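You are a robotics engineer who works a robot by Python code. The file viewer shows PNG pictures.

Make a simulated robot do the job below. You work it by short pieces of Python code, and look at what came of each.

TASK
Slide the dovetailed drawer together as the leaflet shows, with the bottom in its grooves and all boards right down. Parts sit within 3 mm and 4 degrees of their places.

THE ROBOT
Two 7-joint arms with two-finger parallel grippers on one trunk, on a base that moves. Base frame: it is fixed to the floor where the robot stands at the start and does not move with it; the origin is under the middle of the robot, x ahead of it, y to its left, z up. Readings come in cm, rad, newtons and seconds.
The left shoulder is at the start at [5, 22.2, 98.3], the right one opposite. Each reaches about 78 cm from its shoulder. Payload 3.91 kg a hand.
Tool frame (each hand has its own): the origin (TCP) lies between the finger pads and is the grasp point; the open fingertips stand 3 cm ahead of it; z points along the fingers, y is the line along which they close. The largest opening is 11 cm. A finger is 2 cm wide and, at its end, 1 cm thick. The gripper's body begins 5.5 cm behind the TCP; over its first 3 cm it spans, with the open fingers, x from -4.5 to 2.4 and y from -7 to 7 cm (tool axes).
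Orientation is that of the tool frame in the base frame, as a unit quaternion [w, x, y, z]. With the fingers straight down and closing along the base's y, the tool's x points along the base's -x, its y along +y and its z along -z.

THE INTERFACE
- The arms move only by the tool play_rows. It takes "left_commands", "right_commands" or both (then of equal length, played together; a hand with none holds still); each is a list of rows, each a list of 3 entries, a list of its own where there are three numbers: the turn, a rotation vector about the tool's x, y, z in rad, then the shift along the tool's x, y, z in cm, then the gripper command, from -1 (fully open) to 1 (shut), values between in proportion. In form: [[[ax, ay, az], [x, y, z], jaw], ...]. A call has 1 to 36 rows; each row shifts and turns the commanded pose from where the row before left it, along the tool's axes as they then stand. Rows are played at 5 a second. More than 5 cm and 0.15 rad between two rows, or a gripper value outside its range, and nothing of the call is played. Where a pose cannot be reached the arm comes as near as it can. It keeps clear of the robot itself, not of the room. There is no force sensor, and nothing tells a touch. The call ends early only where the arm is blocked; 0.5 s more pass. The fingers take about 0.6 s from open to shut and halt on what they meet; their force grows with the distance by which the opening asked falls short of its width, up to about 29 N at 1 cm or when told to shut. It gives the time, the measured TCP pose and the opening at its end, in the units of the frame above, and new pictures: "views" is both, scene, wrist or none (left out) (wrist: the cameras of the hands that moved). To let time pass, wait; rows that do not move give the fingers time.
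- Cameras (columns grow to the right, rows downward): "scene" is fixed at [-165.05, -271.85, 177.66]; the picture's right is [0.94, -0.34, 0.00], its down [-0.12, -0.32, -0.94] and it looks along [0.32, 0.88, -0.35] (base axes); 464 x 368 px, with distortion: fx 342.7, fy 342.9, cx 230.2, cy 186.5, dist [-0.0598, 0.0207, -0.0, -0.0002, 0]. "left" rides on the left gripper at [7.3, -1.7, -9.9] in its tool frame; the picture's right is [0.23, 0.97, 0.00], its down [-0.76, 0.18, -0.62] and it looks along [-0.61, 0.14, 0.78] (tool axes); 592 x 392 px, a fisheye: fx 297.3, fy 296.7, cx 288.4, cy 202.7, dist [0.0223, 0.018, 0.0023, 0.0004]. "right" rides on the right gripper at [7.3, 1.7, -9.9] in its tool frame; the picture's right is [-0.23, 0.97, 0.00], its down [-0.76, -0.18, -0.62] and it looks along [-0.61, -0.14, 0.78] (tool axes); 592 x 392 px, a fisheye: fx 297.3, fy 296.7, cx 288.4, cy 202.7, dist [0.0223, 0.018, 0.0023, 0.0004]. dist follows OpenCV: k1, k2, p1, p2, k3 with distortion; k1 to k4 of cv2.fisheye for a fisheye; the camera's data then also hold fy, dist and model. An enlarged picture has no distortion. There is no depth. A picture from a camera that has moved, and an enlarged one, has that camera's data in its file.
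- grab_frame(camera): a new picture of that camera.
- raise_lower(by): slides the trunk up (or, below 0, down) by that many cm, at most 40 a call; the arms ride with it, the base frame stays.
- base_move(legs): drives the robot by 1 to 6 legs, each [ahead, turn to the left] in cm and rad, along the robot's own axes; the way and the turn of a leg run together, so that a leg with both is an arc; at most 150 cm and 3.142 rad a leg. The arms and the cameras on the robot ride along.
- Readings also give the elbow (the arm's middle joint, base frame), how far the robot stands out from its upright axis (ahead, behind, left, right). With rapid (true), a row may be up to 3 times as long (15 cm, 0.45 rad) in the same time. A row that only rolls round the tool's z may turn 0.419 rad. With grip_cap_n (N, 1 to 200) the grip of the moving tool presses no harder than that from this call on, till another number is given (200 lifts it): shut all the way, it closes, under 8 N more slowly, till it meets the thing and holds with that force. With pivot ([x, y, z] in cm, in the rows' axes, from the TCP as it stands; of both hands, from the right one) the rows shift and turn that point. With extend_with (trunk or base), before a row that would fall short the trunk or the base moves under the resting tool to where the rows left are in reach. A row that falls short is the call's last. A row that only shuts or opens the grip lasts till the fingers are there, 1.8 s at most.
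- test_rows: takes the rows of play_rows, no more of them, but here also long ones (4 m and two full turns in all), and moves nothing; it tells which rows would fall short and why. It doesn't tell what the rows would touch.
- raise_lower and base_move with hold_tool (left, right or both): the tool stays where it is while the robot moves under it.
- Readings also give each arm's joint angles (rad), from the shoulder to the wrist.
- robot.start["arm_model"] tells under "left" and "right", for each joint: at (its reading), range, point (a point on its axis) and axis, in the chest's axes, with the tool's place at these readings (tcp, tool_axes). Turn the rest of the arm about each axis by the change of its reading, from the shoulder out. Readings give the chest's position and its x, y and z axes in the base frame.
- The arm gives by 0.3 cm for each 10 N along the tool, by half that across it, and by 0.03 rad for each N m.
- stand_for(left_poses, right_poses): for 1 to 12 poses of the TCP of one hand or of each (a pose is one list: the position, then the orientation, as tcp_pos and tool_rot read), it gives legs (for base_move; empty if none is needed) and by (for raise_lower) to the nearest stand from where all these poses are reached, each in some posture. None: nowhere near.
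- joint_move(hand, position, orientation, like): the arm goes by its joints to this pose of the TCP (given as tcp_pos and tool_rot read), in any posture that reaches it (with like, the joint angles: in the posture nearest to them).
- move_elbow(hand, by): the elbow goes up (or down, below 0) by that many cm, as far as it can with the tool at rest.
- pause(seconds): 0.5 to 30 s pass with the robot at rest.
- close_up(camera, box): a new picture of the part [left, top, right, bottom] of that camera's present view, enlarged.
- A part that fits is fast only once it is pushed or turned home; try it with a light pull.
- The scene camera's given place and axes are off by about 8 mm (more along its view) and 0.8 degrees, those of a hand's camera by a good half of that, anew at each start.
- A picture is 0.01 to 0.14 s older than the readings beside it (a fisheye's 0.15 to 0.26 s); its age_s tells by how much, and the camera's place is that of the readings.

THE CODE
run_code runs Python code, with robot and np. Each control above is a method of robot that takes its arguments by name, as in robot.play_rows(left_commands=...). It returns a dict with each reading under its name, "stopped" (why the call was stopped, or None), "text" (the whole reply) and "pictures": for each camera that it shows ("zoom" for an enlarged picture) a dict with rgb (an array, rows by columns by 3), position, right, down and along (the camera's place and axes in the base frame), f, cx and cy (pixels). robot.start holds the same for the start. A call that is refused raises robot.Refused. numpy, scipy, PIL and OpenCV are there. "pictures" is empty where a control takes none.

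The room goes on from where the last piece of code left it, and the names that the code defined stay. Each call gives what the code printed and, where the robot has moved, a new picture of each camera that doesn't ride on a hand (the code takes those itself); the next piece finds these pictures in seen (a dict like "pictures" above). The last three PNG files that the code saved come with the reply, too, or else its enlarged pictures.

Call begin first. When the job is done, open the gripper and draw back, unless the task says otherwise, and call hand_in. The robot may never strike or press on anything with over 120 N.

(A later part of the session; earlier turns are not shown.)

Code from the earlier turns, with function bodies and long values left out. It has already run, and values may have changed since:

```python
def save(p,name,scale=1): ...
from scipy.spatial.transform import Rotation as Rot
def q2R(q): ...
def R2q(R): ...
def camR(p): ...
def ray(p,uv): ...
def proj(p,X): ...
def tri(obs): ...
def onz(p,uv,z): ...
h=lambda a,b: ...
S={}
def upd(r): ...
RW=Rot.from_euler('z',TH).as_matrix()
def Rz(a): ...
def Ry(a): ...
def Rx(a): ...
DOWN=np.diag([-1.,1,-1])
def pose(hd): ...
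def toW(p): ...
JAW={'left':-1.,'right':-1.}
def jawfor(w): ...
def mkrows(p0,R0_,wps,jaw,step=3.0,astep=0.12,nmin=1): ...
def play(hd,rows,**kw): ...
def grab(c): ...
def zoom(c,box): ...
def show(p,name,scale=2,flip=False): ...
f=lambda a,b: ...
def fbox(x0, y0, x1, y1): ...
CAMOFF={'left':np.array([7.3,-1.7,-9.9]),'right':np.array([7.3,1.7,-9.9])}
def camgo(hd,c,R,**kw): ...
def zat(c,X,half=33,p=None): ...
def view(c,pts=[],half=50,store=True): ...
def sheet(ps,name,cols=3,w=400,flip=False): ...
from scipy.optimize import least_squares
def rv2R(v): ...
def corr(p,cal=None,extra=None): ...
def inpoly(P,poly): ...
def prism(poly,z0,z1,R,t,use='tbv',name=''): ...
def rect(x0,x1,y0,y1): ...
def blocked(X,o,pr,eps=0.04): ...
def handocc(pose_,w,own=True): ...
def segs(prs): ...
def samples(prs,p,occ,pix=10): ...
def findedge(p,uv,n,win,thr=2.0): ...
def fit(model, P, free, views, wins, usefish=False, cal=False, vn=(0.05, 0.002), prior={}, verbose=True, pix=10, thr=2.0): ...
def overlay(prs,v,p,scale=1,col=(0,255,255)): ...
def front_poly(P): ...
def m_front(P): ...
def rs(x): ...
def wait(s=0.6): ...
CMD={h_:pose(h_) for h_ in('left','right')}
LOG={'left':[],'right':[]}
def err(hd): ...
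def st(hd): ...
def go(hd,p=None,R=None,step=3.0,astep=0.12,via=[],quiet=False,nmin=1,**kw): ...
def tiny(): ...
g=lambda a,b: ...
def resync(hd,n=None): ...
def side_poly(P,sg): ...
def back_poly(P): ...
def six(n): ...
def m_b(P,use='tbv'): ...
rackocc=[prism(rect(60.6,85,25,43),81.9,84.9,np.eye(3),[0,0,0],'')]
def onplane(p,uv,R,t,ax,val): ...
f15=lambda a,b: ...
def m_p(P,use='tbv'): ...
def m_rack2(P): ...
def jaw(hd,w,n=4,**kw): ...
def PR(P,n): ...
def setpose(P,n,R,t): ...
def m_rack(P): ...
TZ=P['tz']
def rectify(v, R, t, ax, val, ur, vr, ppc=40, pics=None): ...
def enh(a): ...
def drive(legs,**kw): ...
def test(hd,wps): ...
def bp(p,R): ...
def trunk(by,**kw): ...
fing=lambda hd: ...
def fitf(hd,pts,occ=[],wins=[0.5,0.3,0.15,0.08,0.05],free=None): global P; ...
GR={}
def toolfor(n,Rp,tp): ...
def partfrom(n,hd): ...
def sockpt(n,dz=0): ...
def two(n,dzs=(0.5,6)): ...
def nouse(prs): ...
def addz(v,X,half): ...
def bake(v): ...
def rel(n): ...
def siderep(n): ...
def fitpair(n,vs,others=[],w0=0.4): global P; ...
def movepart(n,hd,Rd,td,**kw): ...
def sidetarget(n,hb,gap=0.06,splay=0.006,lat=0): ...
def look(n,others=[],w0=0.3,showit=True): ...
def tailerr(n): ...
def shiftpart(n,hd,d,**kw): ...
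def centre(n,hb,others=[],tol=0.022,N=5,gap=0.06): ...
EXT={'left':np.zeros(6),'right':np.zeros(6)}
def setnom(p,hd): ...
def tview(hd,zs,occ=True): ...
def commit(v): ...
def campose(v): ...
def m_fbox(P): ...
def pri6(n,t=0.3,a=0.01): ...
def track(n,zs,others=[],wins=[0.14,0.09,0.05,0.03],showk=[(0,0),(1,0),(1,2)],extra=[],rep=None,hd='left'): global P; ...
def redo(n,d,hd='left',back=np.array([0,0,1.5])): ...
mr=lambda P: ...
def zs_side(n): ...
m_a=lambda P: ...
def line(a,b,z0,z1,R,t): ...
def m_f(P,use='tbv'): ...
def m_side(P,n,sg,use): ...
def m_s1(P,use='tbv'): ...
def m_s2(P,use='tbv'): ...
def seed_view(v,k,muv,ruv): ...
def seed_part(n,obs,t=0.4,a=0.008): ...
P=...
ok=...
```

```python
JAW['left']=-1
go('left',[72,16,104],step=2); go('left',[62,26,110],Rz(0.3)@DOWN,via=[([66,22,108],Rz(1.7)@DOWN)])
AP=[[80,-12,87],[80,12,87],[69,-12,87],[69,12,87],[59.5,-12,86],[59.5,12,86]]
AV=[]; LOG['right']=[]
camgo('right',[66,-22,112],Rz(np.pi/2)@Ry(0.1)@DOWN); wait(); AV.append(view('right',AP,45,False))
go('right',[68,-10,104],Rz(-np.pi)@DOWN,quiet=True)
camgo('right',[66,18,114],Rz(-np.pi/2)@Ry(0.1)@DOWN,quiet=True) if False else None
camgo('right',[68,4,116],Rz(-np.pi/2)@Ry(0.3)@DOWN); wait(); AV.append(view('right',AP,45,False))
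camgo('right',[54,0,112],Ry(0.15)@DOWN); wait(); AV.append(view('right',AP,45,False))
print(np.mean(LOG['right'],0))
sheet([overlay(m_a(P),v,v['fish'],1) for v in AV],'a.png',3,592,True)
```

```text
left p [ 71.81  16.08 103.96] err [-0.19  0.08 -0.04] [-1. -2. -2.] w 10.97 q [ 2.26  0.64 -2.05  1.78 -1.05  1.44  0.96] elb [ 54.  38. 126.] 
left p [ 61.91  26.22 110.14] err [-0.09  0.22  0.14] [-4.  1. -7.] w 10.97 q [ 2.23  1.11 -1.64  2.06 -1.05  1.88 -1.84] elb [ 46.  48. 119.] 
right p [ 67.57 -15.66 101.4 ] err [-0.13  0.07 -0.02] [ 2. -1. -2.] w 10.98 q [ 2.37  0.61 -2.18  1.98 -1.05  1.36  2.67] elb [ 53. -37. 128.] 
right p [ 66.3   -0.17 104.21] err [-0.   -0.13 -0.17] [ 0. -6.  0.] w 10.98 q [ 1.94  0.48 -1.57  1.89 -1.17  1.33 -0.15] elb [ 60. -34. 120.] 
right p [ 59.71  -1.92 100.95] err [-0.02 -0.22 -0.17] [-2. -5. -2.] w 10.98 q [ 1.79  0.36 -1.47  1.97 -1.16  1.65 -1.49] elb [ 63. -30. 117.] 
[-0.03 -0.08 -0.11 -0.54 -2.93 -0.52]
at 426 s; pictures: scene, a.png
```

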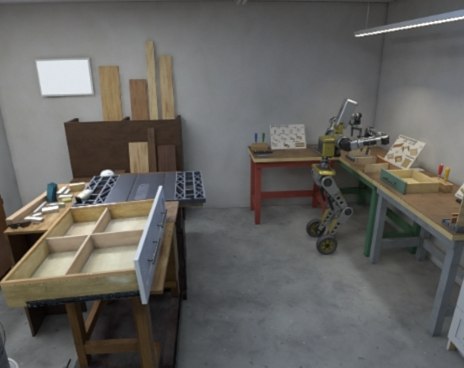

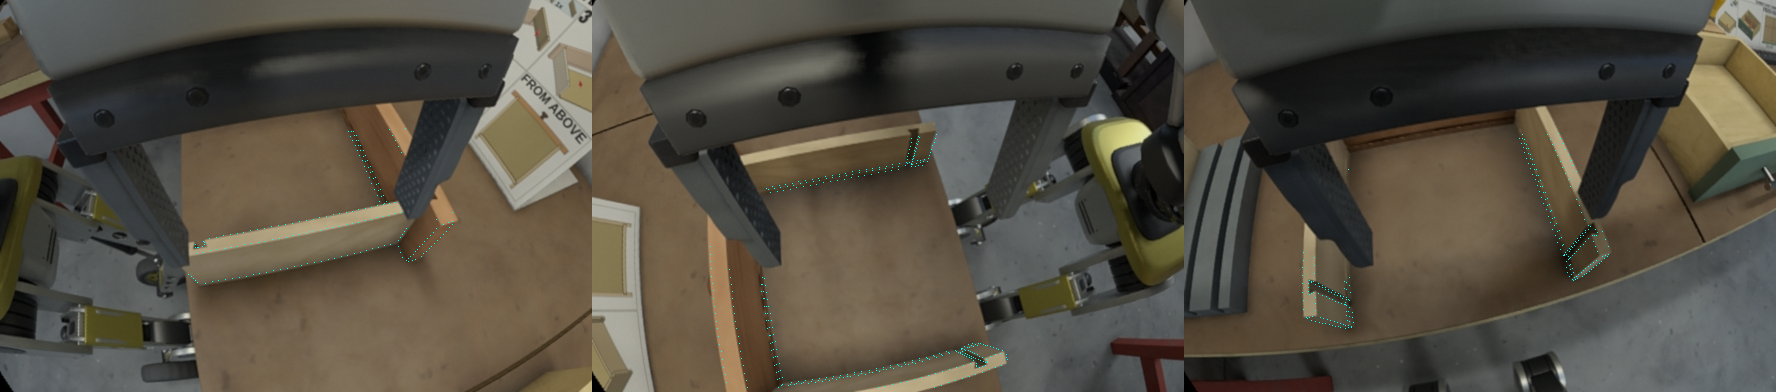

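```python
JAW['right']=jawfor(0.6)
camgo('right',[56,0,118],Rz(0.15)@Ry(0.0)@DOWN); wait(); AV.append(view('right',AP,45,False))
camgo('right',[50,-1,108],Rz(0.15)@Ry(-0.15)@DOWN); wait(); AV.append(view('right',AP,45,False))
def flat(n):
    R_,t_=PR(P,n); setpose(P,n,Rz(np.arctan2(R_[1,0],R_[0,0])),t_)
for n in('s1','s2'): flat(n)
fr=['fx','fy','fz','fyaw']+six('s1')+six('s2')
pr={**pri6('f',0.2,0.005),**pri6('s1',0.2,0.005),**pri6('s2',0.2,0.005)}
for v in AV: fit(m_a,P,[],[v],[0.4,0.25,0.15],vn=(0.15,0.003),verbose=False,pix=14)
P=fit(m_a,P,fr,AV,[0.2,0.12,0.07,0.04],vn=(0.1,0.003),prior=pr,pix=12); siderep('s1'); siderep('s2')
for v in AV: print(np.round(v['ex'],3).tolist())
sheet([overlay(m_a(P),AV[-1],p) for p in AV[-1]['pics']],'a.png',3,592,True)
```

```text
right p [ 63.23  -0.67 108.03] err [-0.25 -0.08 -0.07] [-2. -2.  1.] w 0.64 q [ 1.91  0.3  -1.37  1.81 -1.18  1.77 -1.7 ] elb [ 62. -29. 120.] 
right p [58.97 -1.49 99.01] err [ 0.12 -0.11 -0.29] [-2. -3. -2.] w 0.64 q [ 1.83  0.34 -1.51  2.19 -1.43  1.57 -1.43] elb [ 62. -30. 118.] 
n 5570 med|r| mm 0.094 inl 0.88 fx=79.955(0.045) fy=-0.117(0.049) fz=81.961(0.044) fyaw=0.000(0.001) s1x=79.913(0.045) s1y=-11.931(0.048) s1z=89.878(0.044) s1yaw=0.003(0.001) s1pit=0.001(0.001) s1rol=0.002(0.001) s2x=79.840(0.047) s2y=11.651(0.048) s2z=89.934(0.044) s2yaw=0.000(0.001) s2pit=0.000(0.001) s2rol=0.004(0.001)
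s1 tail bottom (gap,lat,z) [0.017, -0.038, -0.024] top [0.007, -0.024, 7.916] dado top [19.46, -0.067, 7.941] rot mrad [-1.7 -1.2 -2.2]
s2 tail bottom (gap,lat,z) [0.15, 0.042, 0.033] top [0.149, 0.075, 7.973] dado top [19.601, -0.051, 7.977] rot mrad [-4.1 -0.2 -6.3]
[0.011, 0.032, 0.067, -0.002, -0.002, 0.002]
[-0.107, 0.021, 0.004, 0.002, 0.001, -0.0]
[-0.039, 0.009, 0.029, 0.0, 0.002, 0.002]
[-0.044, -0.091, -0.023, -0.001, 0.002, 0.001]
[0.011, 0.082, 0.024, 0.0, 0.001, 0.001]
at 430 s; pictures: scene, a.png
```

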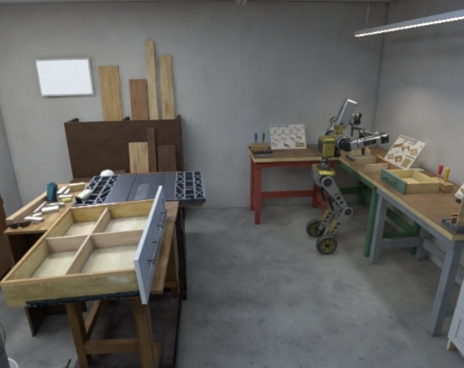

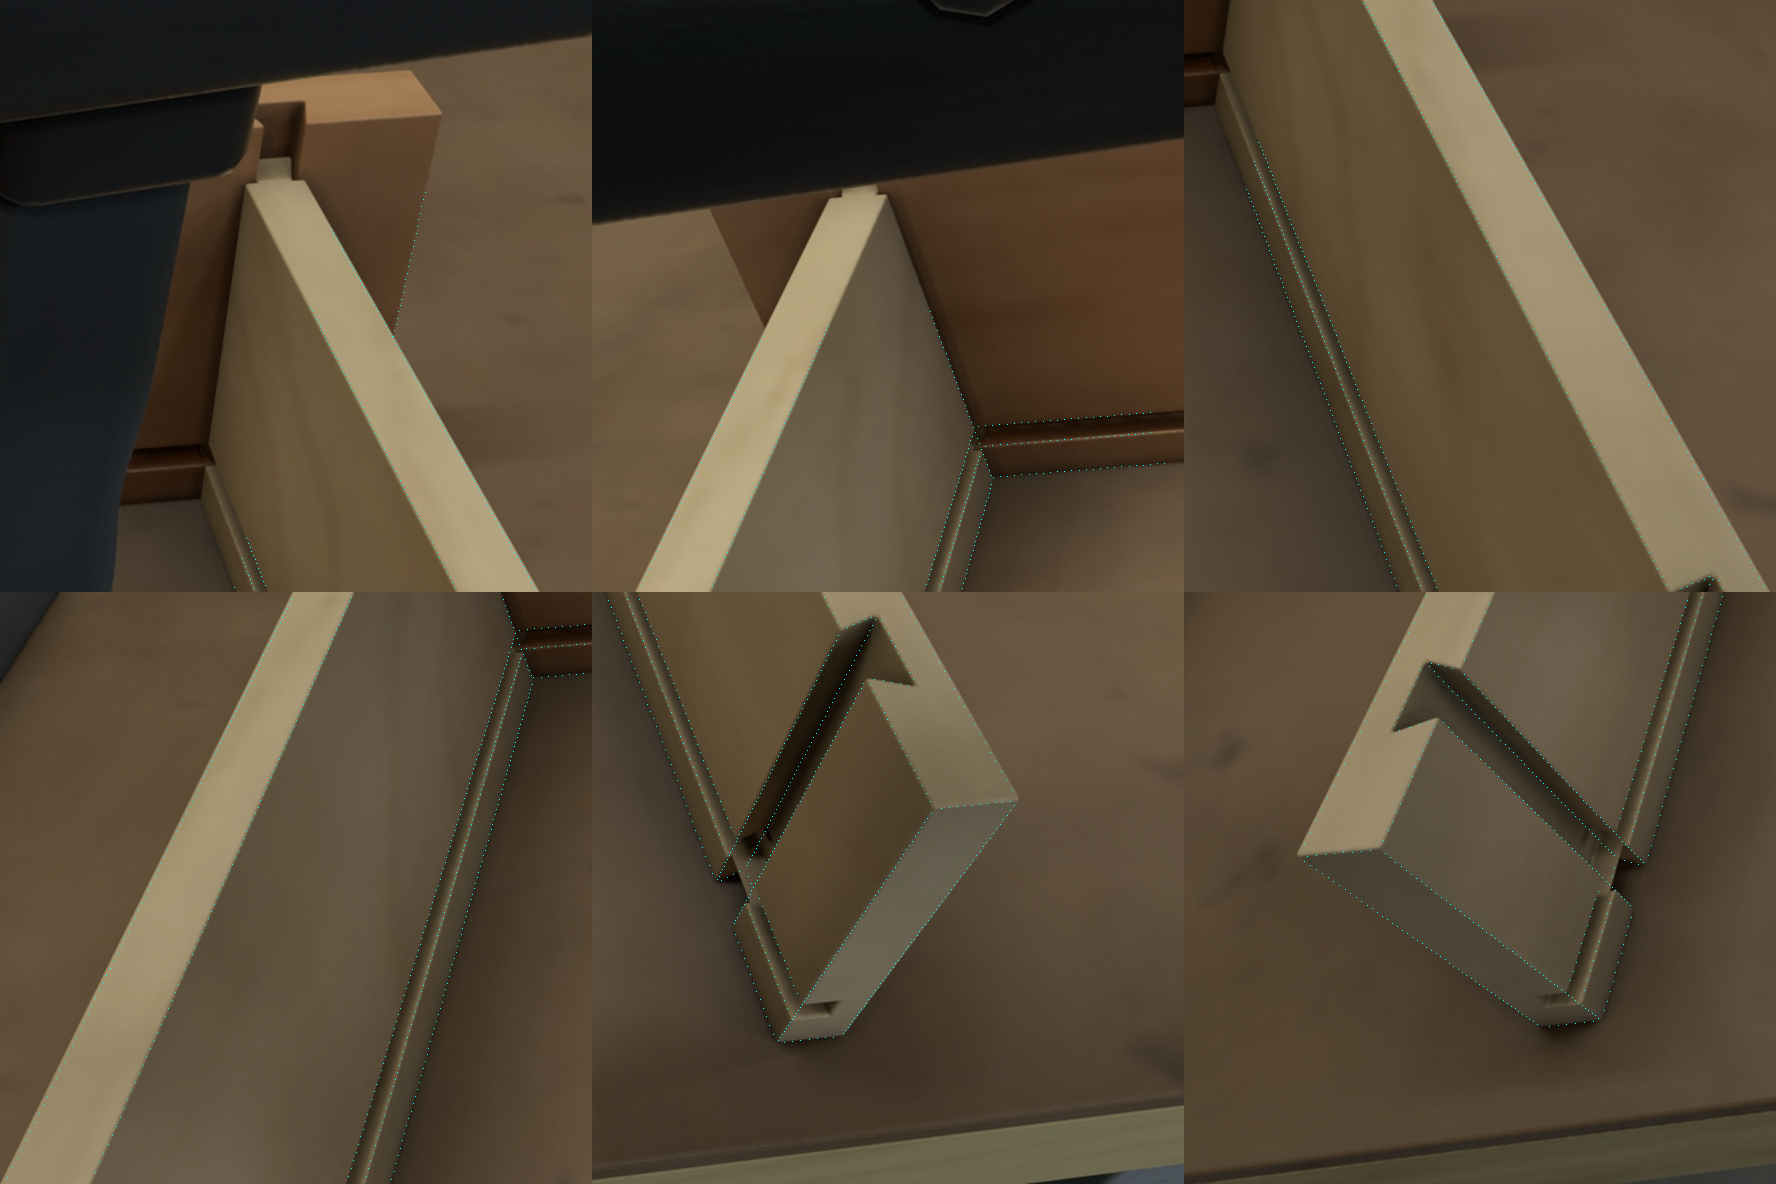

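```python
resync('right')
def sidept(n,x,y=0,z=0):
    R_,t_=PR(P,n); return t_+R_@[x,y,z]
def camoffset(v):
    hd=v['hand']; t,R=CMD[hd]; q=dict(v['fish']); setnom(q,hd); n0=corr(q); Rc,tc=campose(v)
    dR=Rc@camR(n0).T; return tc+dR@(t-n0['position'])-t, Rot.from_matrix(dR).as_rotvec()
def nudge(n,hd,amount,x=16.0,others=None):
    # amount>0: outward, at x along the side
    global P
    sg=-1 if n=='s1' else 1; c=sidept(n,x,0,-1.2)
    JAW[hd]=jawfor(3.2); go(hd,c+[0,0,9],DOWN,step=2,quiet=True); go(hd,c+[0,0,5],DOWN,step=1,quiet=True); go(hd,c,DOWN,step=0.8); wait()
    zs=[(sidept(n,20,0,0),60),(sidept(n,21,0,-7),45),(sidept(n,12,0,0),50),(sidept('s2' if n=='s1' else 's1',20,0,-4),50)]
    EXT[hd]=np.zeros(6); v=tview(hd,zs,False); m=others or m_a
    fit(m,P,[],[v],[0.3,0.2,0.1,0.05],vn=(0.15,0.002)); d,dr=camoffset(v); print('true-cmd',d,dr*1000)
    overlay(m(P),v,v['fish'],1.5).rotate(180).save('a.png')
    play_=S[hd+'_width']/2-0.59; s=np.sign(amount)*sg
    go(hd,c+[0,s*(play_+abs(amount))-d[1],0],DOWN,step=0.15); wait(); go(hd,c,DOWN,step=0.4,quiet=True); go(hd,c+[0,0,9],DOWN,step=1.5,quiet=True)
def survey(hd,model=None,free=None,poses=None,pts=None,wins=[0.25,0.15,0.08,0.04],w=0.6):
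    global P
    m=model or m_a; JAW[hd]=jawfor(w); vs=[]; sg=1 if hd=='right' else -1
    for c,R in poses or [([56,0,118],Rz(0.15*sg)@DOWN),([50,-1*sg,108],Rz(0.15*sg)@Ry(-0.15)@DOWN)]:
        camgo(hd,c,R,quiet=True); wait(); vs.append(view(hd,pts or AP,45,False))
    for v in vs: fit(m,P,[],[v],[0.4,0.25,0.15],vn=(0.15,0.003),verbose=False,pix=14)
    free=free or ['fx','fy','fyaw','s1x','s1y','s1yaw','s1rol','s2x','s2y','s2yaw','s2rol']
    pr={k:(0.01 if k[-3:] in('yaw','pit','rol') else 0.15) for k in free}
    P=fit(m,P,free,vs,wins,vn=(0.08,0.002),prior=pr,pix=12); siderep('s1'); siderep('s2')
    sheet([overlay(m(P),vs[-1],p) for p in vs[-1]['pics']][-3:],'b.png',3,592,True); return vs
nudge('s1','right',0.2)
P['s1yaw']+=0.012
vs=survey('right')
```

```text
resync [-0.04 -0.09 -0.14 -0.94 -2.84 -0.47]
right p [ 63.87 -11.76  88.91] err [-0.04  0.09  0.21] [0. 0. 2.] w 3.24 q [ 1.61  0.72 -1.7   2.16 -1.6   1.47 -1.7 ] elb [ 58. -40. 111.] 
n 1023 med|r| mm 0.052 inl 0.91 
true-cmd [0.   0.03 0.01] [1.11 0.24 2.29]
right p [ 63.98 -13.17  88.98] err [ 0.07 -0.06  0.28] [0. 0. 4.] w 3.25 q [ 1.61  0.77 -1.7   2.17 -1.6   1.47 -1.73] elb [ 58. -41. 111.] 
n 3207 med|r| mm 0.086 inl 0.86 fx=79.944(0.048) fy=-0.084(0.054) fyaw=-0.000(0.001) s1x=79.892(0.050) s1y=-11.919(0.054) s1yaw=0.015(0.001) s1rol=0.007(0.000) s2x=79.827(0.050) s2y=11.688(0.054) s2yaw=0.000(0.001) s2rol=0.005(0.000)
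s1 tail bottom (gap,lat,z) [0.026, -0.064, -0.023] top [0.015, -0.008, 7.916] dado top [19.467, 0.196, 7.942] rot mrad [-7.1 -1.3 10.2]
s2 tail bottom (gap,lat,z) [0.154, 0.033, 0.033] top [0.153, 0.07, 7.973] dado top [19.605, -0.055, 7.977] rot mrad [-4.7 -0.2 -6.3]
at 445 s; pictures: scene, a.png, b.png
```

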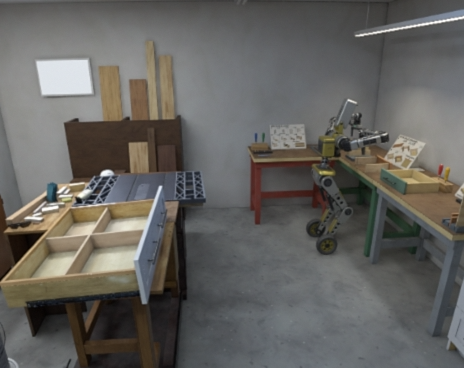

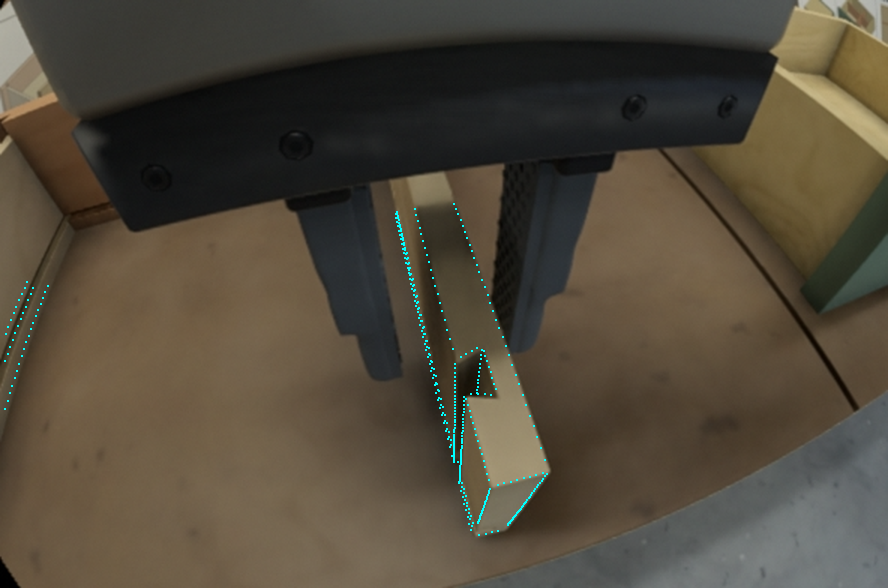

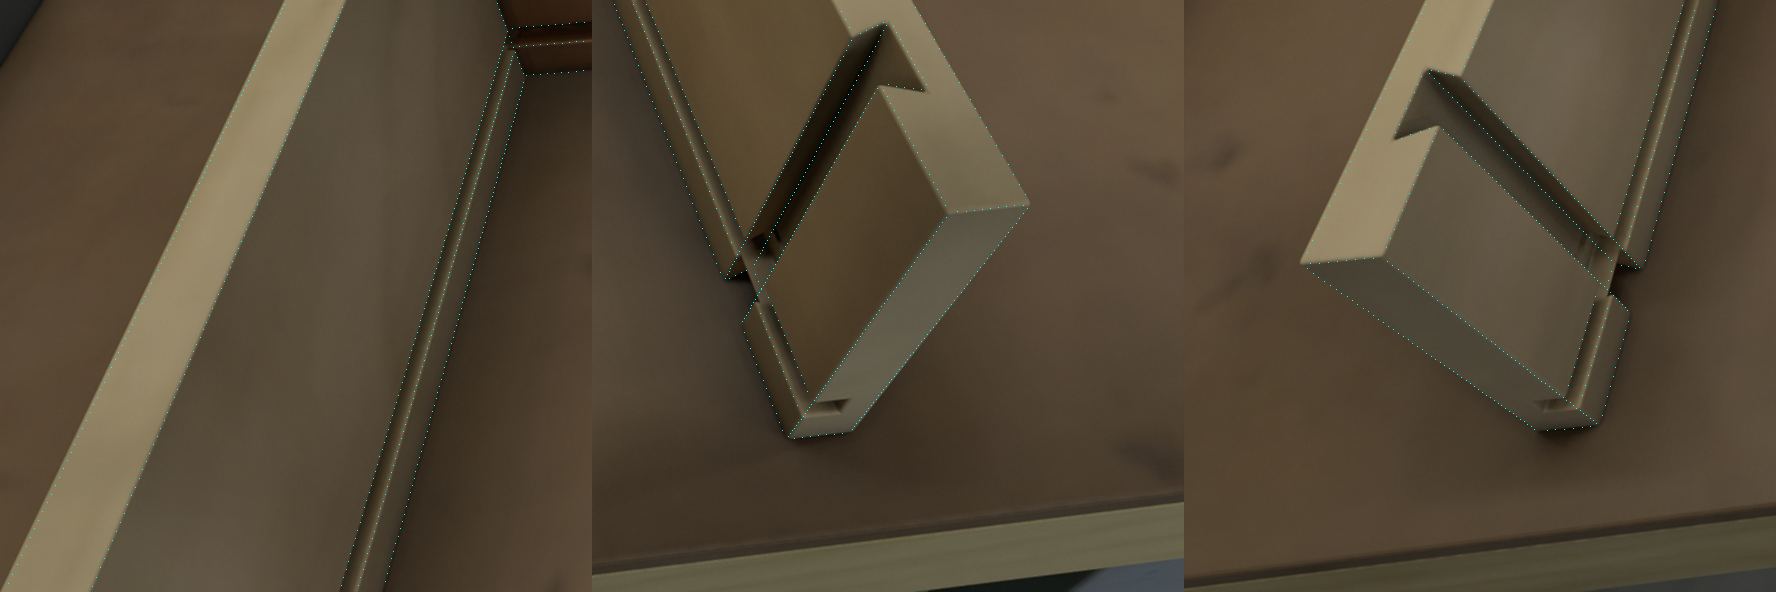

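```python
go('right',[58,-22,104],Rz(-0.3)@DOWN)
trunk(8)
Rp,tp=PR(P,'p'); gp=tp+[0,0,-0.6]; RG=Rz(0.011)@DOWN
test('left',[(gp+[0,0,12],RG),(gp,RG),(gp+[0,0,12],RG),([66,15,114],Rz(np.pi/2)@DOWN)])
JAW['left']=jawfor(3.0)
go('left',gp+[-3,-5,14],RG); go('left',gp+[0,0,12],RG);go('left',gp+[0,0,9],RG); resync('left'); go('left',gp+[0,0,5.5],RG,step=1); wait()
EXT['left']=np.zeros(6); v=tview('left',[(tp+[-6,0,0],50),(tp+[3,0,0],40),([73,36.9,90.7],50),([83,36.9,90.7],50),([65,36.9,90.7],50)],False)
mr=lambda P:m_b(P,'tv')+rackocc+m_p(P,'tv')
Q=fit(mr,P,[],[v],[0.3,0.2,0.1,0.05],vn=(0.2,0.002)); print(camoffset(v))
overlay(mr(P),v,v['fish'],1.5).rotate(180).save('a.png')
```

```text
right p [ 57.87 -21.75 104.21] err [-0.13  0.25  0.21] [0. 2. 3.] w 0.65 q [ 1.93  1.13 -1.42  2.34 -1.12  1.79 -1.56] elb [ 48. -48. 116.] 
trunk None [ 29.46   0.03 118.33]
every row is in reach
left p [ 69.89  36.59 115.53] err [-0.02 -0.04  0.04] [-2. -0.  3.] w 3.02 q [ 2.09  1.18 -1.68  1.71 -1.32  1.91 -2.57] elb [ 46.  49. 125.] 
left p [ 72.83  41.58 113.53] err [-0.08 -0.06  0.04] [-2. -2.  5.] w 3.02 q [ 2.05  1.17 -1.74  1.52 -1.4   1.85 -2.78] elb [ 46.  49. 124.] 
left p [ 72.86  41.65 110.58] err [-0.05  0.02  0.09] [ 0. -2.  5.] w 3.02 q [ 1.99  1.2  -1.75  1.56 -1.42  1.78 -2.77] elb [ 46.  50. 123.] 
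resync [-0.05 -0.03  0.06 -1.13 -1.51  4.62]
left p [ 72.86  41.69 107.06] err [-0.05  0.06  0.07] [ 0. -2.  5.] w 3.02 q [ 1.92  1.23 -1.77  1.6  -1.45  1.7  -2.76] elb [ 45.  50. 122.] 
n 499 med|r| mm 0.031 inl 0.99 
(array([-0.14, -0.19,  0.06]), array([ 0.  , -0.  ,  0.01]))
at 454 s; pictures: scene, a.png
```

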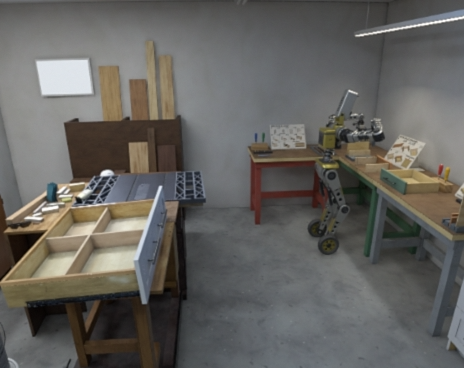

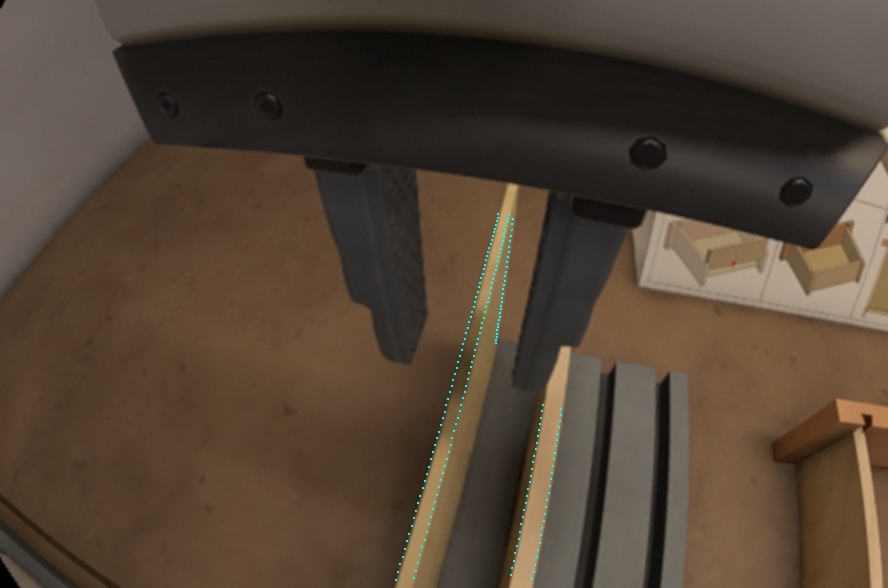

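```python
g2=gp+[0.1,0.16,0]; RG2=Rz(0.005)@DOWN
go('left',g2+[0,0,4.5],RG2,step=0.5); go('left',g2,RG2,step=0.8)
jaw('left',1.2,3); jaw('left',0,4)
go('left',g2+[0,0,3.5],RG2,step=0.5); go('left',g2+[0,0,12.5],RG2,step=1.5); wait()
GR['p']=(RG.T@Rp,RG.T@(tp-gp))
show(grab('left'),'a.png',1.5,True)
```

```text
left p [ 72.99  41.86 106.07] err [-0.01  0.07  0.08] [ 2. -2.  1.] w 3.02 q [ 1.9   1.23 -1.77  1.6  -1.46  1.68 -2.78] elb [ 45.  50. 122.] 
left p [ 72.97  42.02 101.58] err [-0.04  0.23  0.09] [ 2. -2.  1.] w 3.02 q [ 1.85  1.24 -1.85  1.62 -1.48  1.55 -2.78] elb [ 45.  50. 121.] 
left p [ 72.96  42.02 101.57] err [-0.05  0.23  0.08] [2. 0. 1.] w 1.22 q [ 1.85  1.24 -1.85  1.62 -1.48  1.55 -2.78] elb [ 45.  50. 121.] 
left p [ 72.97  41.99 101.58] err [-0.04  0.2   0.09] [-4. -3.  3.] w 0.49 q [ 1.85  1.25 -1.85  1.62 -1.48  1.55 -2.78] elb [ 45.  50. 121.] 
left p [ 73.05  41.74 105.  ] err [ 0.04 -0.05  0.01] [ 4. -1.  3.] w 0.49 q [ 1.9   1.23 -1.81  1.61 -1.47  1.64 -2.78] elb [ 45.  50. 122.] 
left p [ 73.    41.89 113.97] err [-0.01  0.09 -0.02] [ 4. -1.  3.] w 0.49 q [ 2.06  1.16 -1.76  1.5  -1.4   1.85 -2.8 ] elb [ 46.  49. 125.]
at 463 s; pictures: scene, a.png
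```

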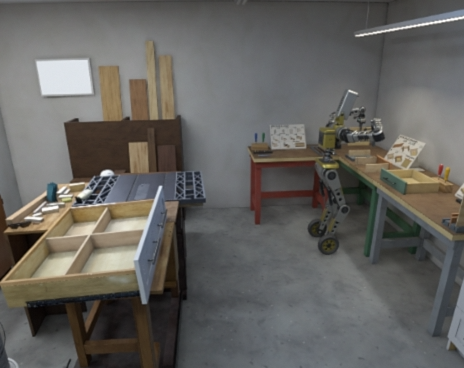

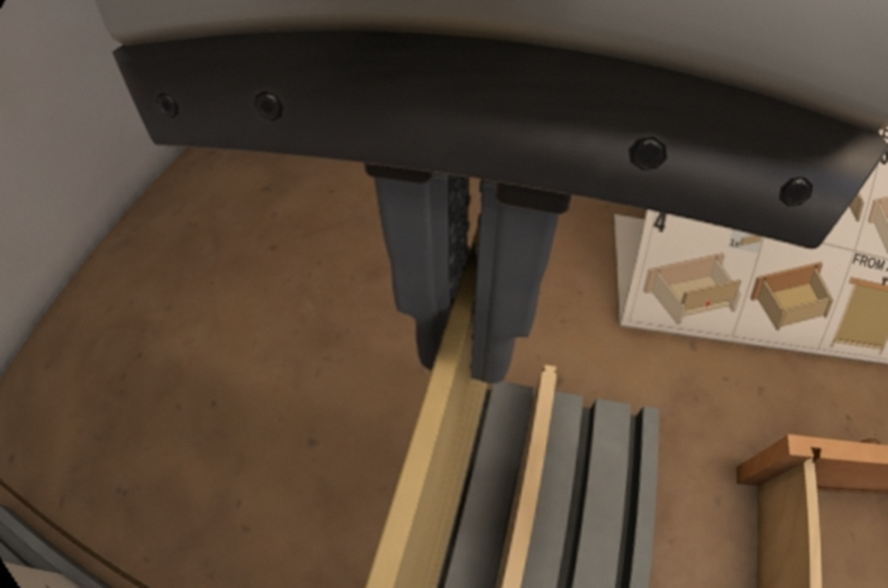

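```python
go('left',[71,22,114],RG2,step=2); go('left',[71,14,114],Rz(np.pi/2)@DOWN,step=2,astep=0.1)
drive([[-41,0]]); trunk(-16); st('left'); st('right')
RHL=Ry(-np.pi/2)@Rz(np.pi/2)@DOWN; print(RHL)
test('left',[([33,6,94],RHL),([35,0,83.2],RHL),([44,0,83.2],RHL),([53,0,83.2],RHL),([46,0,83.2],RHL)])
```

```text
left p [ 70.89  21.97 113.86] err [-0.11 -0.03 -0.14] [2. 0. 5.] w 0.49 q [ 2.04  0.86 -1.68  1.81 -1.22  1.74 -2.18] elb [ 53.  44. 127.] 
left p [ 71.01  13.92 113.88] err [ 0.01 -0.08 -0.12] [5. 4. 7.] w 0.49 q [ 2.16  0.62 -1.84  1.76 -1.1   1.58 -0.5 ] elb [ 56.  38. 132.] 
drive None [-11.91  -0.03 118.34] [-11.44, 3.16, -0.273] [0.9635, -0.2677, -0.0001]
trunk None [-11.84   0.09 102.37]
left p [29.83 13.79 97.96] err [0. 0. 0.] [0. 0. 0.] w 0.49 q [ 2.16  0.62 -1.84  1.76 -1.1   1.58 -0.5 ] elb [ 14.  38. 116.] 
right p [ 16.69 -21.98  96.13] err [0. 0. 0.] [0. 0. 0.] w 0.65 q [ 1.96  1.13 -1.45  2.34 -1.12  1.78 -1.57] elb [  7. -49. 108.] 
[[-0. -0.  1.]
 [-1.  0.  0.]
 [-0. -1. -0.]]
left hand would fall short: row 7, 8 (row 7: joint 3, 5 at its end (1 is at the shoulder); short by 6.8 cm and 0.017 rad; another posture of the arm reaches the last pose; with extend_with the robot looks for a place from which the rows are in reach)
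at 475 s; pictures: scene
```

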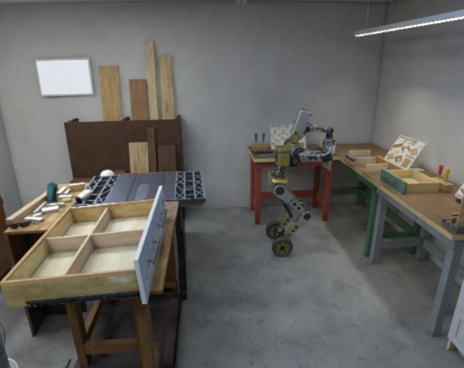

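```python
go('left',[31,8,96],RHL,step=1.5,astep=0.08)
upd(robot.move_elbow(hand='left',by=-12)); st('left')
test('left',[([35,0,90],RHL),([35,0,83.2],RHL),([44,0,83.2],RHL),([53,0,83.2],RHL),([46,0,83.2],RHL)])
```

```text
left p [30.85  8.11 95.97] err [-0.15  0.11 -0.03] [-0.  2. -4.] w 0.49 q [ 2.12  0.21 -2.31  2.42 -2.86  1.88  0.84] elb [ 19.  27. 116.] 
left p [30.86  8.06 95.96] err [-0.14  0.06 -0.04] [-0.  2. -4.] w 0.49 q [ 2.12  0.21 -2.31  2.42 -2.86  1.88  0.84] elb [ 19.  27. 116.] 
left hand would fall short: row 4, 5 (row 4: joint 3, 5 at its end (1 is at the shoulder); short by 6.9 cm and 0.017 rad; another posture of the arm reaches the last pose; with extend_with the robot looks for a place from which the rows are in reach)
at 481 s; pictures: scene
```

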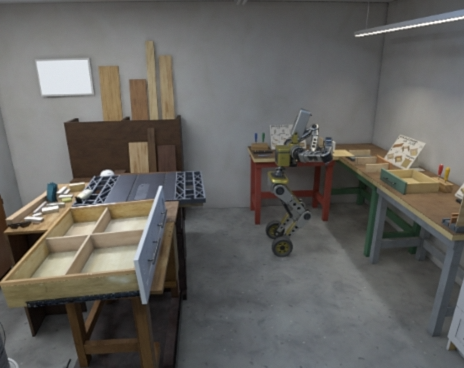

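```python
AM=robot.start['arm_model']
def chest():
    return RW.T@np.array(S['chest position']),RW.T@np.array(S['chest axes']).T
def fk(hd,q,ch=None):
    m=AM[hd]; R=np.eye(3); t=np.zeros(3); pts=[]
    for i in range(7):
        p=np.array(m['point'][i]); pts.append(R@p+t); a=np.array(m['axis'][i]); Ri=rv2R(a/np.linalg.norm(a)*(q[i]-m['at'][i]))
        t=R@(p-Ri@p)+t; R=R@Ri
    c,Rc=ch or chest()
    return c+Rc@(R@np.array(m['tcp'])+t),Rc@R@np.array(m['tool_axes']).T,np.array(pts)@Rc.T+c
def ik(hd,p,R,q0,j3=None,ch=None):
    lo,hi=np.array(AM[hd]['range']).T
    def rs(q):
        t,Rt,_=fk(hd,q,ch); o=np.r_[t-p,30*Rot.from_matrix(Rt@R.T).as_rotvec(),0.02*(q-q0)]
        return o if j3 is None else np.r_[o,20*(q[2]-j3)]
    s=least_squares(rs,np.clip(q0,lo+1e-3,hi-1e-3),bounds=(lo,hi)); return s.x,np.linalg.norm(s.fun[:6])
q0=np.array(S['left_joint angles']); print(fk('left',q0)[0],fk('left',q0)[2][3])
for tgt in ([31,8,96],[37,0,83.2],[53,0,83.2]):
    q=q0.copy(); print(tgt)
    for j3 in np.arange(-2.4,0.01,0.3):
        q,e=ik('left',np.array(tgt,float),RHL,q,j3); print('  ',np.round(q,2),round(e,2),np.round(fk('left',q)[2][3]))
```

```text
[30.9   7.96 95.85] [ 18.88  27.05 116.49]
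[31, 8, 96]
   [ 2.24  0.1  -2.4   2.42 -2.76  1.82  1.01] 0.0 [ 17.  24. 120.]
   [ 2.01  0.29 -2.14  2.42 -2.86  1.92  0.66] 1.72 [ 20.  29. 114.]
   [ 1.86  0.39 -1.9   2.42 -2.86  1.95  0.41] 4.13 [ 20.  32. 110.]
   [ 1.7   0.49 -1.63  2.44 -2.86  1.94  0.16] 6.47 [ 20.  35. 105.]
   [ 1.48  0.6  -1.34  2.48 -2.86  1.87 -0.11] 8.63 [ 19.  38. 100.]
   [ 1.21  0.68 -1.03  2.51 -2.86  1.74 -0.37] 10.38 [16. 40. 95.]
   [ 0.91  0.68 -0.71  2.51 -2.86  1.58 -0.63] 11.72 [13. 40. 89.]
   [ 0.52  0.53 -0.35  2.51 -2.86  1.37 -1.  ] 12.75 [ 8. 37. 81.]
   [-0.2  -0.4  -0.12  2.46 -2.86  0.7  -2.2 ] 8.65 [-10.  10.  75.]
[37, 0, 83.2]
   [ 1.78 -0.16 -2.44  1.85 -2.86  1.78  0.95] 0.9 [ 22.  16. 107.]
   [ 1.73 -0.08 -2.27  1.86 -2.86  1.81  0.77] 3.88 [ 23.  18. 106.]
   [ 1.67  0.   -2.09  1.87 -2.86  1.82  0.59] 6.91 [ 23.  21. 104.]
   [ 1.6   0.09 -1.89  1.9  -2.86  1.8   0.39] 10.11 [ 23.  23. 102.]
   [ 1.48  0.24 -1.64  1.96 -2.86  1.74  0.11] 13.73 [22. 27. 99.]
   [ 1.1   0.52 -1.14  2.09 -2.86  1.41 -0.43] 18.25 [17. 35. 91.]
   [-0.18 -0.4  -0.45  1.7  -2.16 -0.36 -3.  ] 6.2 [-10.  10.  75.]
   [-0.17 -0.4  -0.36  1.73 -2.16 -0.22 -3.  ] 5.93 [-9. 10. 75.]
   [-0.15 -0.4  -0.26  1.76 -2.15 -0.08 -3.  ] 6.9 [-9. 10. 75.]
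[53, 0, 83.2]
   [ 1.69 -0.16 -2.47  1.22 -2.86  1.22  0.82] 2.22 [ 22.  16. 104.]
   [ 1.65 -0.09 -2.27  1.21 -2.86  1.23  0.6 ] 5.0 [ 23.  18. 103.]
   [ 1.6  -0.01 -2.05  1.21 -2.86  1.21  0.38] 7.85 [ 23.  20. 102.]
   [ 1.52  0.08 -1.8   1.23 -2.86  1.15  0.11] 10.83 [ 23.  23. 100.]
   [ 1.36  0.22 -1.45  1.28 -2.86  1.   -0.28] 14.02 [22. 27. 96.]
   [ 0.8   0.17 -0.69  1.17 -2.86  0.33 -1.23] 15.15 [15. 26. 83.]
   [ 0.65 -0.2  -0.61  0.95 -1.5  -0.62 -3.  ] 4.46 [12. 15. 80.]
   [ 0.55 -0.37 -0.27  0.99 -1.87 -0.43 -3.  ] 4.16 [ 9. 11. 80.]
   [ 0.52 -0.4  -0.11  1.05 -2.01 -0.24 -3.  ] 4.34 [ 8. 10. 79.]
at 481 s; pictures: none, as the robot has not moved
```

```python
RHL2=Ry(-np.pi/2)@Rz(-np.pi/2)@DOWN
for tgt in ([33,4,94],[37,0,83.2],[53,0,83.2]):
    q=np.array([2.0,0.1,-2.3,2.0,0.3,-1.8,0.84]); print(tgt)
    for j3 in (-2.3,-2.0,-1.7,-1.4,-1.1):
        q,e=ik('left',np.array(tgt,float),RHL2,q,j3); print('  ',np.round(q,2),round(e,2),np.round(fk('left',q)[2][3]))
qF,_=ik('left',np.array([33,6,96.]),RHL2,np.array([2.0,0.1,-2.3,2.0,0.3,-1.8,0.84]),-2.0)
arm=[2.2,0.3,-2.1,1.75]
path=[q0,np.r_[arm,-2.7,1.0,0.7],np.r_[arm,-2.4,0.3,0.6],np.r_[arm,-1.3,0.3,0.6],np.r_[arm,-0.2,0.3,0.6],np.r_[arm,-0.2,-0.4,0.6],np.r_[arm,-0.1,-1.0,0.6],qF]
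cor=np.array([[x,0,z] for x in(-11.8,11.8) for z in(-0.6,18.8)])
for a_,b_ in zip(path[:-1],path[1:]):
    for s in(0.5,1):
        t,R,pts=fk('left',a_+(b_-a_)*s); C=cor@R.T+t; print(np.round(t),'panel min',np.round(C.min(0)),'max',np.round(C.max(0)))
print(qF)
```

```text
[33, 4, 94]
   [ 2.06  0.06 -2.3   2.25  0.33 -1.85  0.87] 0.0 [ 20.  23. 115.]
   [ 1.69  0.31 -2.    2.25 -0.02 -1.92  0.4 ] 0.0 [ 22.  30. 105.]
   [ 1.34  0.4  -1.7   2.25 -0.29 -1.86  0.04] 0.0 [20. 32. 96.]
   [ 1.    0.4  -1.4   2.25 -0.51 -1.74 -0.27] 0.0 [17. 32. 87.]
   [ 0.65  0.28 -1.1   2.25 -0.69 -1.53 -0.57] 0.0 [11. 29. 80.]
[37, 0, 83.2]
   [ 1.62  0.01 -2.3   1.85  0.02 -1.81  0.74] 0.0 [ 23.  21. 102.]
   [ 1.33  0.2  -2.    1.85 -0.31 -1.76  0.38] 0.0 [22. 26. 94.]
   [ 1.04  0.28 -1.7   1.85 -0.56 -1.63  0.1 ] 0.0 [18. 29. 87.]
   [ 0.75  0.27 -1.4   1.85 -0.77 -1.46 -0.12] 0.0 [13. 28. 81.]
   [ 0.46  0.18 -1.1   1.85 -0.94 -1.22 -0.33] 0.0 [ 7. 26. 76.]
[53, 0, 83.2]
   [ 1.57 -0.03 -2.3   1.22  0.01 -1.24  0.72] 0.0 [ 23.  20. 101.]
   [ 1.4   0.08 -2.    1.22 -0.2  -1.22  0.51] 0.0 [22. 23. 96.]
   [ 1.22  0.14 -1.7   1.22 -0.41 -1.16  0.3 ] 0.0 [21. 24. 92.]
   [ 1.03  0.13 -1.4   1.22 -0.59 -1.07  0.12] 0.0 [19. 24. 87.]
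   [ 0.84  0.07 -1.1   1.22 -0.77 -0.95 -0.07] 0.0 [16. 23. 83.]
[40.  4. 99.] panel min [39. -9. 96.] max [ 59.  16. 101.]
[ 48.   1. 108.] panel min [ 46. -13. 102.] max [ 68.  13. 111.]
[ 45.  -4. 104.] panel min [ 41. -22.  93.] max [ 65.   7. 109.]
[ 41.  -8. 102.] panel min [ 35. -30.  88.] max [ 57.   0. 109.]
[39. -8. 99.] panel min [ 39. -28.  80.] max [ 49.  -0. 109.]
[37. -8. 98.] panel min [ 30. -26.  77.] max [ 50.  -3. 107.]
[ 34. -10.  98.] panel min [ 23. -25.  80.] max [ 48.  -8. 104.]
[ 32. -11.  99.] panel min [ 20. -28.  89.] max [ 46.  -9. 100.]
[ 37. -11. 103.] panel min [ 26. -32.  95.] max [ 55.  -7. 105.]
[ 41. -10. 108.] panel min [ 32. -32. 104.] max [ 62.  -2. 111.]
[ 44.  -7. 112.] panel min [ 37. -28. 109.] max [ 66.   3. 116.]
[ 46.  -2. 115.] panel min [ 41. -21. 114.] max [ 67.   9. 122.]
[ 41.   1. 104.] panel min [ 38. -14. 104.] max [ 61.  12. 107.]
[33.  6. 96.] panel min [32. -6. 96.] max [52. 18. 96.]
[ 1.77  0.39 -2.    2.32  0.02 -1.88  0.4 ]
at 481 s; pictures: none, as the robot has not moved
```

```python
go('right',[16,-50,92],Rz(-1.2)@DOWN)
drive([[-16,0]])
def jm(hd,q):
    t,R,_=fk(hd,q); r=upd(robot.joint_move(hand=hd,position=(RW@t).tolist(),orientation=R2q(RW@R),like=[float(x) for x in q]))
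    CMD[hd]=(t,R); LOG[hd]=[]; st(hd)
for q in [path[1],path[2],path[4],path[5],path[6]]: jm('left',q)
```

```text
right p [ 16.   -49.94  91.93] err [ 0.    0.06 -0.07] [ 4. -2.  2.] w 0.65 q [ 1.82  1.79 -1.48  1.92 -1.5   1.9  -1.8 ] elb [-11. -52. 101.] 
drive None [-27.32  -0.08 102.46] [-26.27, 7.05, -0.267] [0.9635, -0.2677, -0.0001]
left p [ 32.19   1.34 107.76] err [-0.07 -0.09 -0.06] [-0. -0. -1.] w 0.49 q [ 2.17  0.32 -2.06  1.75 -2.71  1.01  0.66] elb [  2.  30. 118.] 
left p [ 25.09  -8.5  102.16] err [-0.08 -0.13 -0.02] [-2. -2.  7.] w 0.49 q [ 2.17  0.32 -2.06  1.75 -2.34  0.33  0.51] elb [  2.  30. 118.] 
left p [ 15.92 -11.22  99.12] err [-0.08 -0.08 -0.08] [ 0. -3.  0.] w 0.49 q [ 2.18  0.31 -2.08  1.75 -0.26  0.3   0.65] elb [  2.  30. 118.] 
left p [ 25.67  -9.85 107.87] err [ 0.07  0.08 -0.09] [ 2.  3. -1.] w 0.49 q [ 2.21  0.29 -2.12  1.75 -0.22 -0.4   0.64] elb [  1.  29. 119.] 
left p [ 30.35  -2.46 115.02] err [0.06 0.02 0.01] [-3.  2. -3.] w 0.49 q [ 2.16  0.32 -2.06  1.74 -0.11 -0.99  0.56] elb [  2.  30. 118.]
at 496 s; pictures: scene
```

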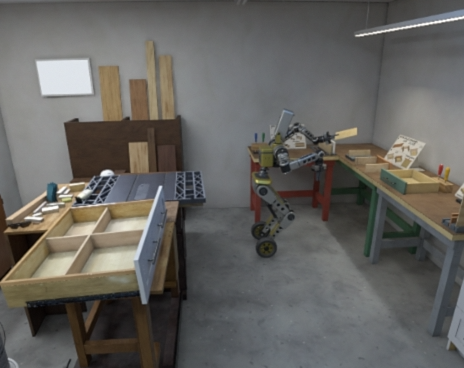

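```python
go('left',[19,3,94],RHL2,step=2,astep=0.08)
upd(robot.move_elbow(hand='left',by=-8)); st('left')
go('left',[17,0,90],RHL2,step=2)
drive([[19,0]]); st('left'); st('right')
# panel frame: x along its width, y its normal, z from the leading edge back to the held edge
def paneltarget(lead,lat=0,dz=0,yaw=0,roll=0):
    # lead: distance of the leading edge from the front's inner face
    Rf,tf=PR(P,'f'); Rl=Rz(yaw)@Rx(roll)@np.array([[0,1,0],[0,0,1],[1,0,0]],float).T
    return Rf@Rl,tf+Rf@(np.array([lead,lat,(P['G0']+P['G1'])/2+dz])+Rl@[0,0,P['PH']])
Rd,td=paneltarget(25); print(toolfor('p',Rd,td),RHL2)
```

```text
left p [19.06  2.98 93.84] err [ 0.06 -0.02 -0.16] [ 5.  4. -1.] w 0.49 q [ 1.84  0.21 -2.12  2.18  0.13 -1.85  0.57] elb [  6.  27. 109.] 
left p [19.06  3.05 94.07] err [0.06 0.05 0.07] [ 5.  4. -1.] w 0.49 q [ 1.6   0.32 -1.9   2.18 -0.08 -1.86  0.29] elb [  6.  30. 102.] 
left p [17.07 -0.17 90.09] err [ 0.07 -0.17  0.09] [ 3. -3. -1.] w 0.49 q [ 1.49  0.18 -1.96  2.09 -0.16 -1.95  0.32] elb [ 7. 26. 99.] 
drive None [ -8.17  -0.03 102.29] [-8.14, 2.37, -0.276] [0.9624, -0.2716, -0.0001]
left p [36.28 -0.25 89.97] err [0. 0. 0.] [0. 0. 0.] w 0.49 q [ 1.49  0.18 -1.96  2.1  -0.16 -1.95  0.32] elb [26. 26. 99.] 
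right p [ 19.54 -50.15  91.89] err [0. 0. 0.] [0. 0. 0.] w 0.65 q [ 1.8   1.79 -1.46  1.92 -1.5   1.9  -1.8 ] elb [ -8. -52. 101.] 
(array([36.14,  0.05, 83.24]), array([[ 0.01,  0.  ,  1.  ],
       [ 1.  ,  0.  , -0.01],
       [-0.  ,  1.  , -0.  ]])) [[-0.  0.  1.]
 [ 1.  0.  0.]
 [-0.  1. -0.]]
at 503 s; pictures: scene
```

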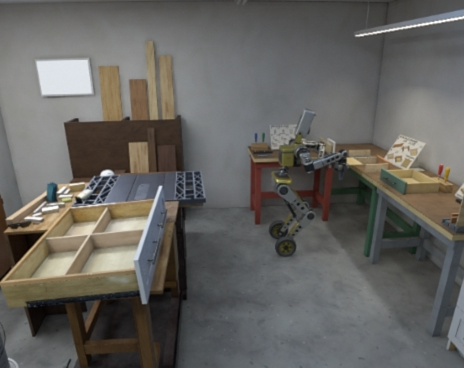

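```python
go('left',[36.1,0,87],RHL2,step=1.5); go('left',[36.1,0,85],RHL2,step=1); go('left',*toolfor('p',*paneltarget(25,dz=0.6)),step=0.7); resync('left'); 
partfrom('p','left')
JAW['right']=-1
RA1=Rz(0.75)@Ry(-0.55)@DOWN
test('right',[([36,-36,98],Rz(0)@DOWN),(np.array([43,-26,97])-RA1@CAMOFF['right'],RA1)])
go('right',[36,-36,98],Rz(0)@DOWN); camgo('right',[43,-26,97],RA1); wait()
m_u=lambda P:m_f(P)+m_s1(P)+m_s2(P)+m_p(P)
def pcorner(sg):  # sg=+1: right corner (side 1), -1: left corner
    R_,t_=PR(P,'p'); return t_+R_@[sg*P['PL']/2,0,-P['PH']]
v1=view('right',[pcorner(1),pcorner(-1),pcorner(1)+[-9,0,0],[59,-12,88],[80,-12,86],[70,-12,86]],40,False); v1['occ']=handocc(CMD['left'],0.5,False)
overlay(m_u(P),v1,v1['fish'],2).rotate(180).save('a.png'); sheet([overlay(m_u(P),v1,p) for p in v1['pics'][:3]],'b.png',3,592,True)
```

```text
left p [35.95  0.11 87.08] err [-0.15  0.11  0.08] [1. 1. 1.] w 0.49 q [ 1.43  0.18 -2.01  2.06 -0.22 -1.96  0.36] elb [26. 26. 97.] 
left p [36.04 -0.03 84.96] err [-0.06 -0.03 -0.04] [1. 1. 1.] w 0.49 q [ 1.38  0.16 -2.05  2.02 -0.26 -1.95  0.39] elb [26. 25. 95.] 
left p [36.    0.03 83.73] err [-0.15 -0.02 -0.11] [ 2. -6.  0.] w 0.49 q [ 1.37  0.16 -2.08  1.99 -0.27 -1.94  0.42] elb [26. 25. 96.] 
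resync [-0.12  0.02 -0.02  1.18 -1.35  0.83]
right hand would fall short: row 5 (row 5: joint 7 at its end (1 is at the shoulder); short by 8.0 cm and 0.297 rad; another posture of the arm reaches the last pose; with extend_with the robot looks for a place from which the rows are in reach)
right p [ 35.91 -36.01  98.05] err [-0.09 -0.01  0.05] [2. 0. 0.] w 11.01 q [ 1.82  1.09 -1.42  1.57 -1.44  1.94 -2.62] elb [ 12. -48. 106.] 
right p [ 46.78 -24.77  94.16] err [-5.72 -5.29  1.78] [ -69.  176. -241.] w 11.01 q [ 1.64  0.86 -1.36  1.48 -1.55  1.47 -3.01] elb [ 18. -43. 104.]
at 512 s; pictures: scene, a.png, b.png
```

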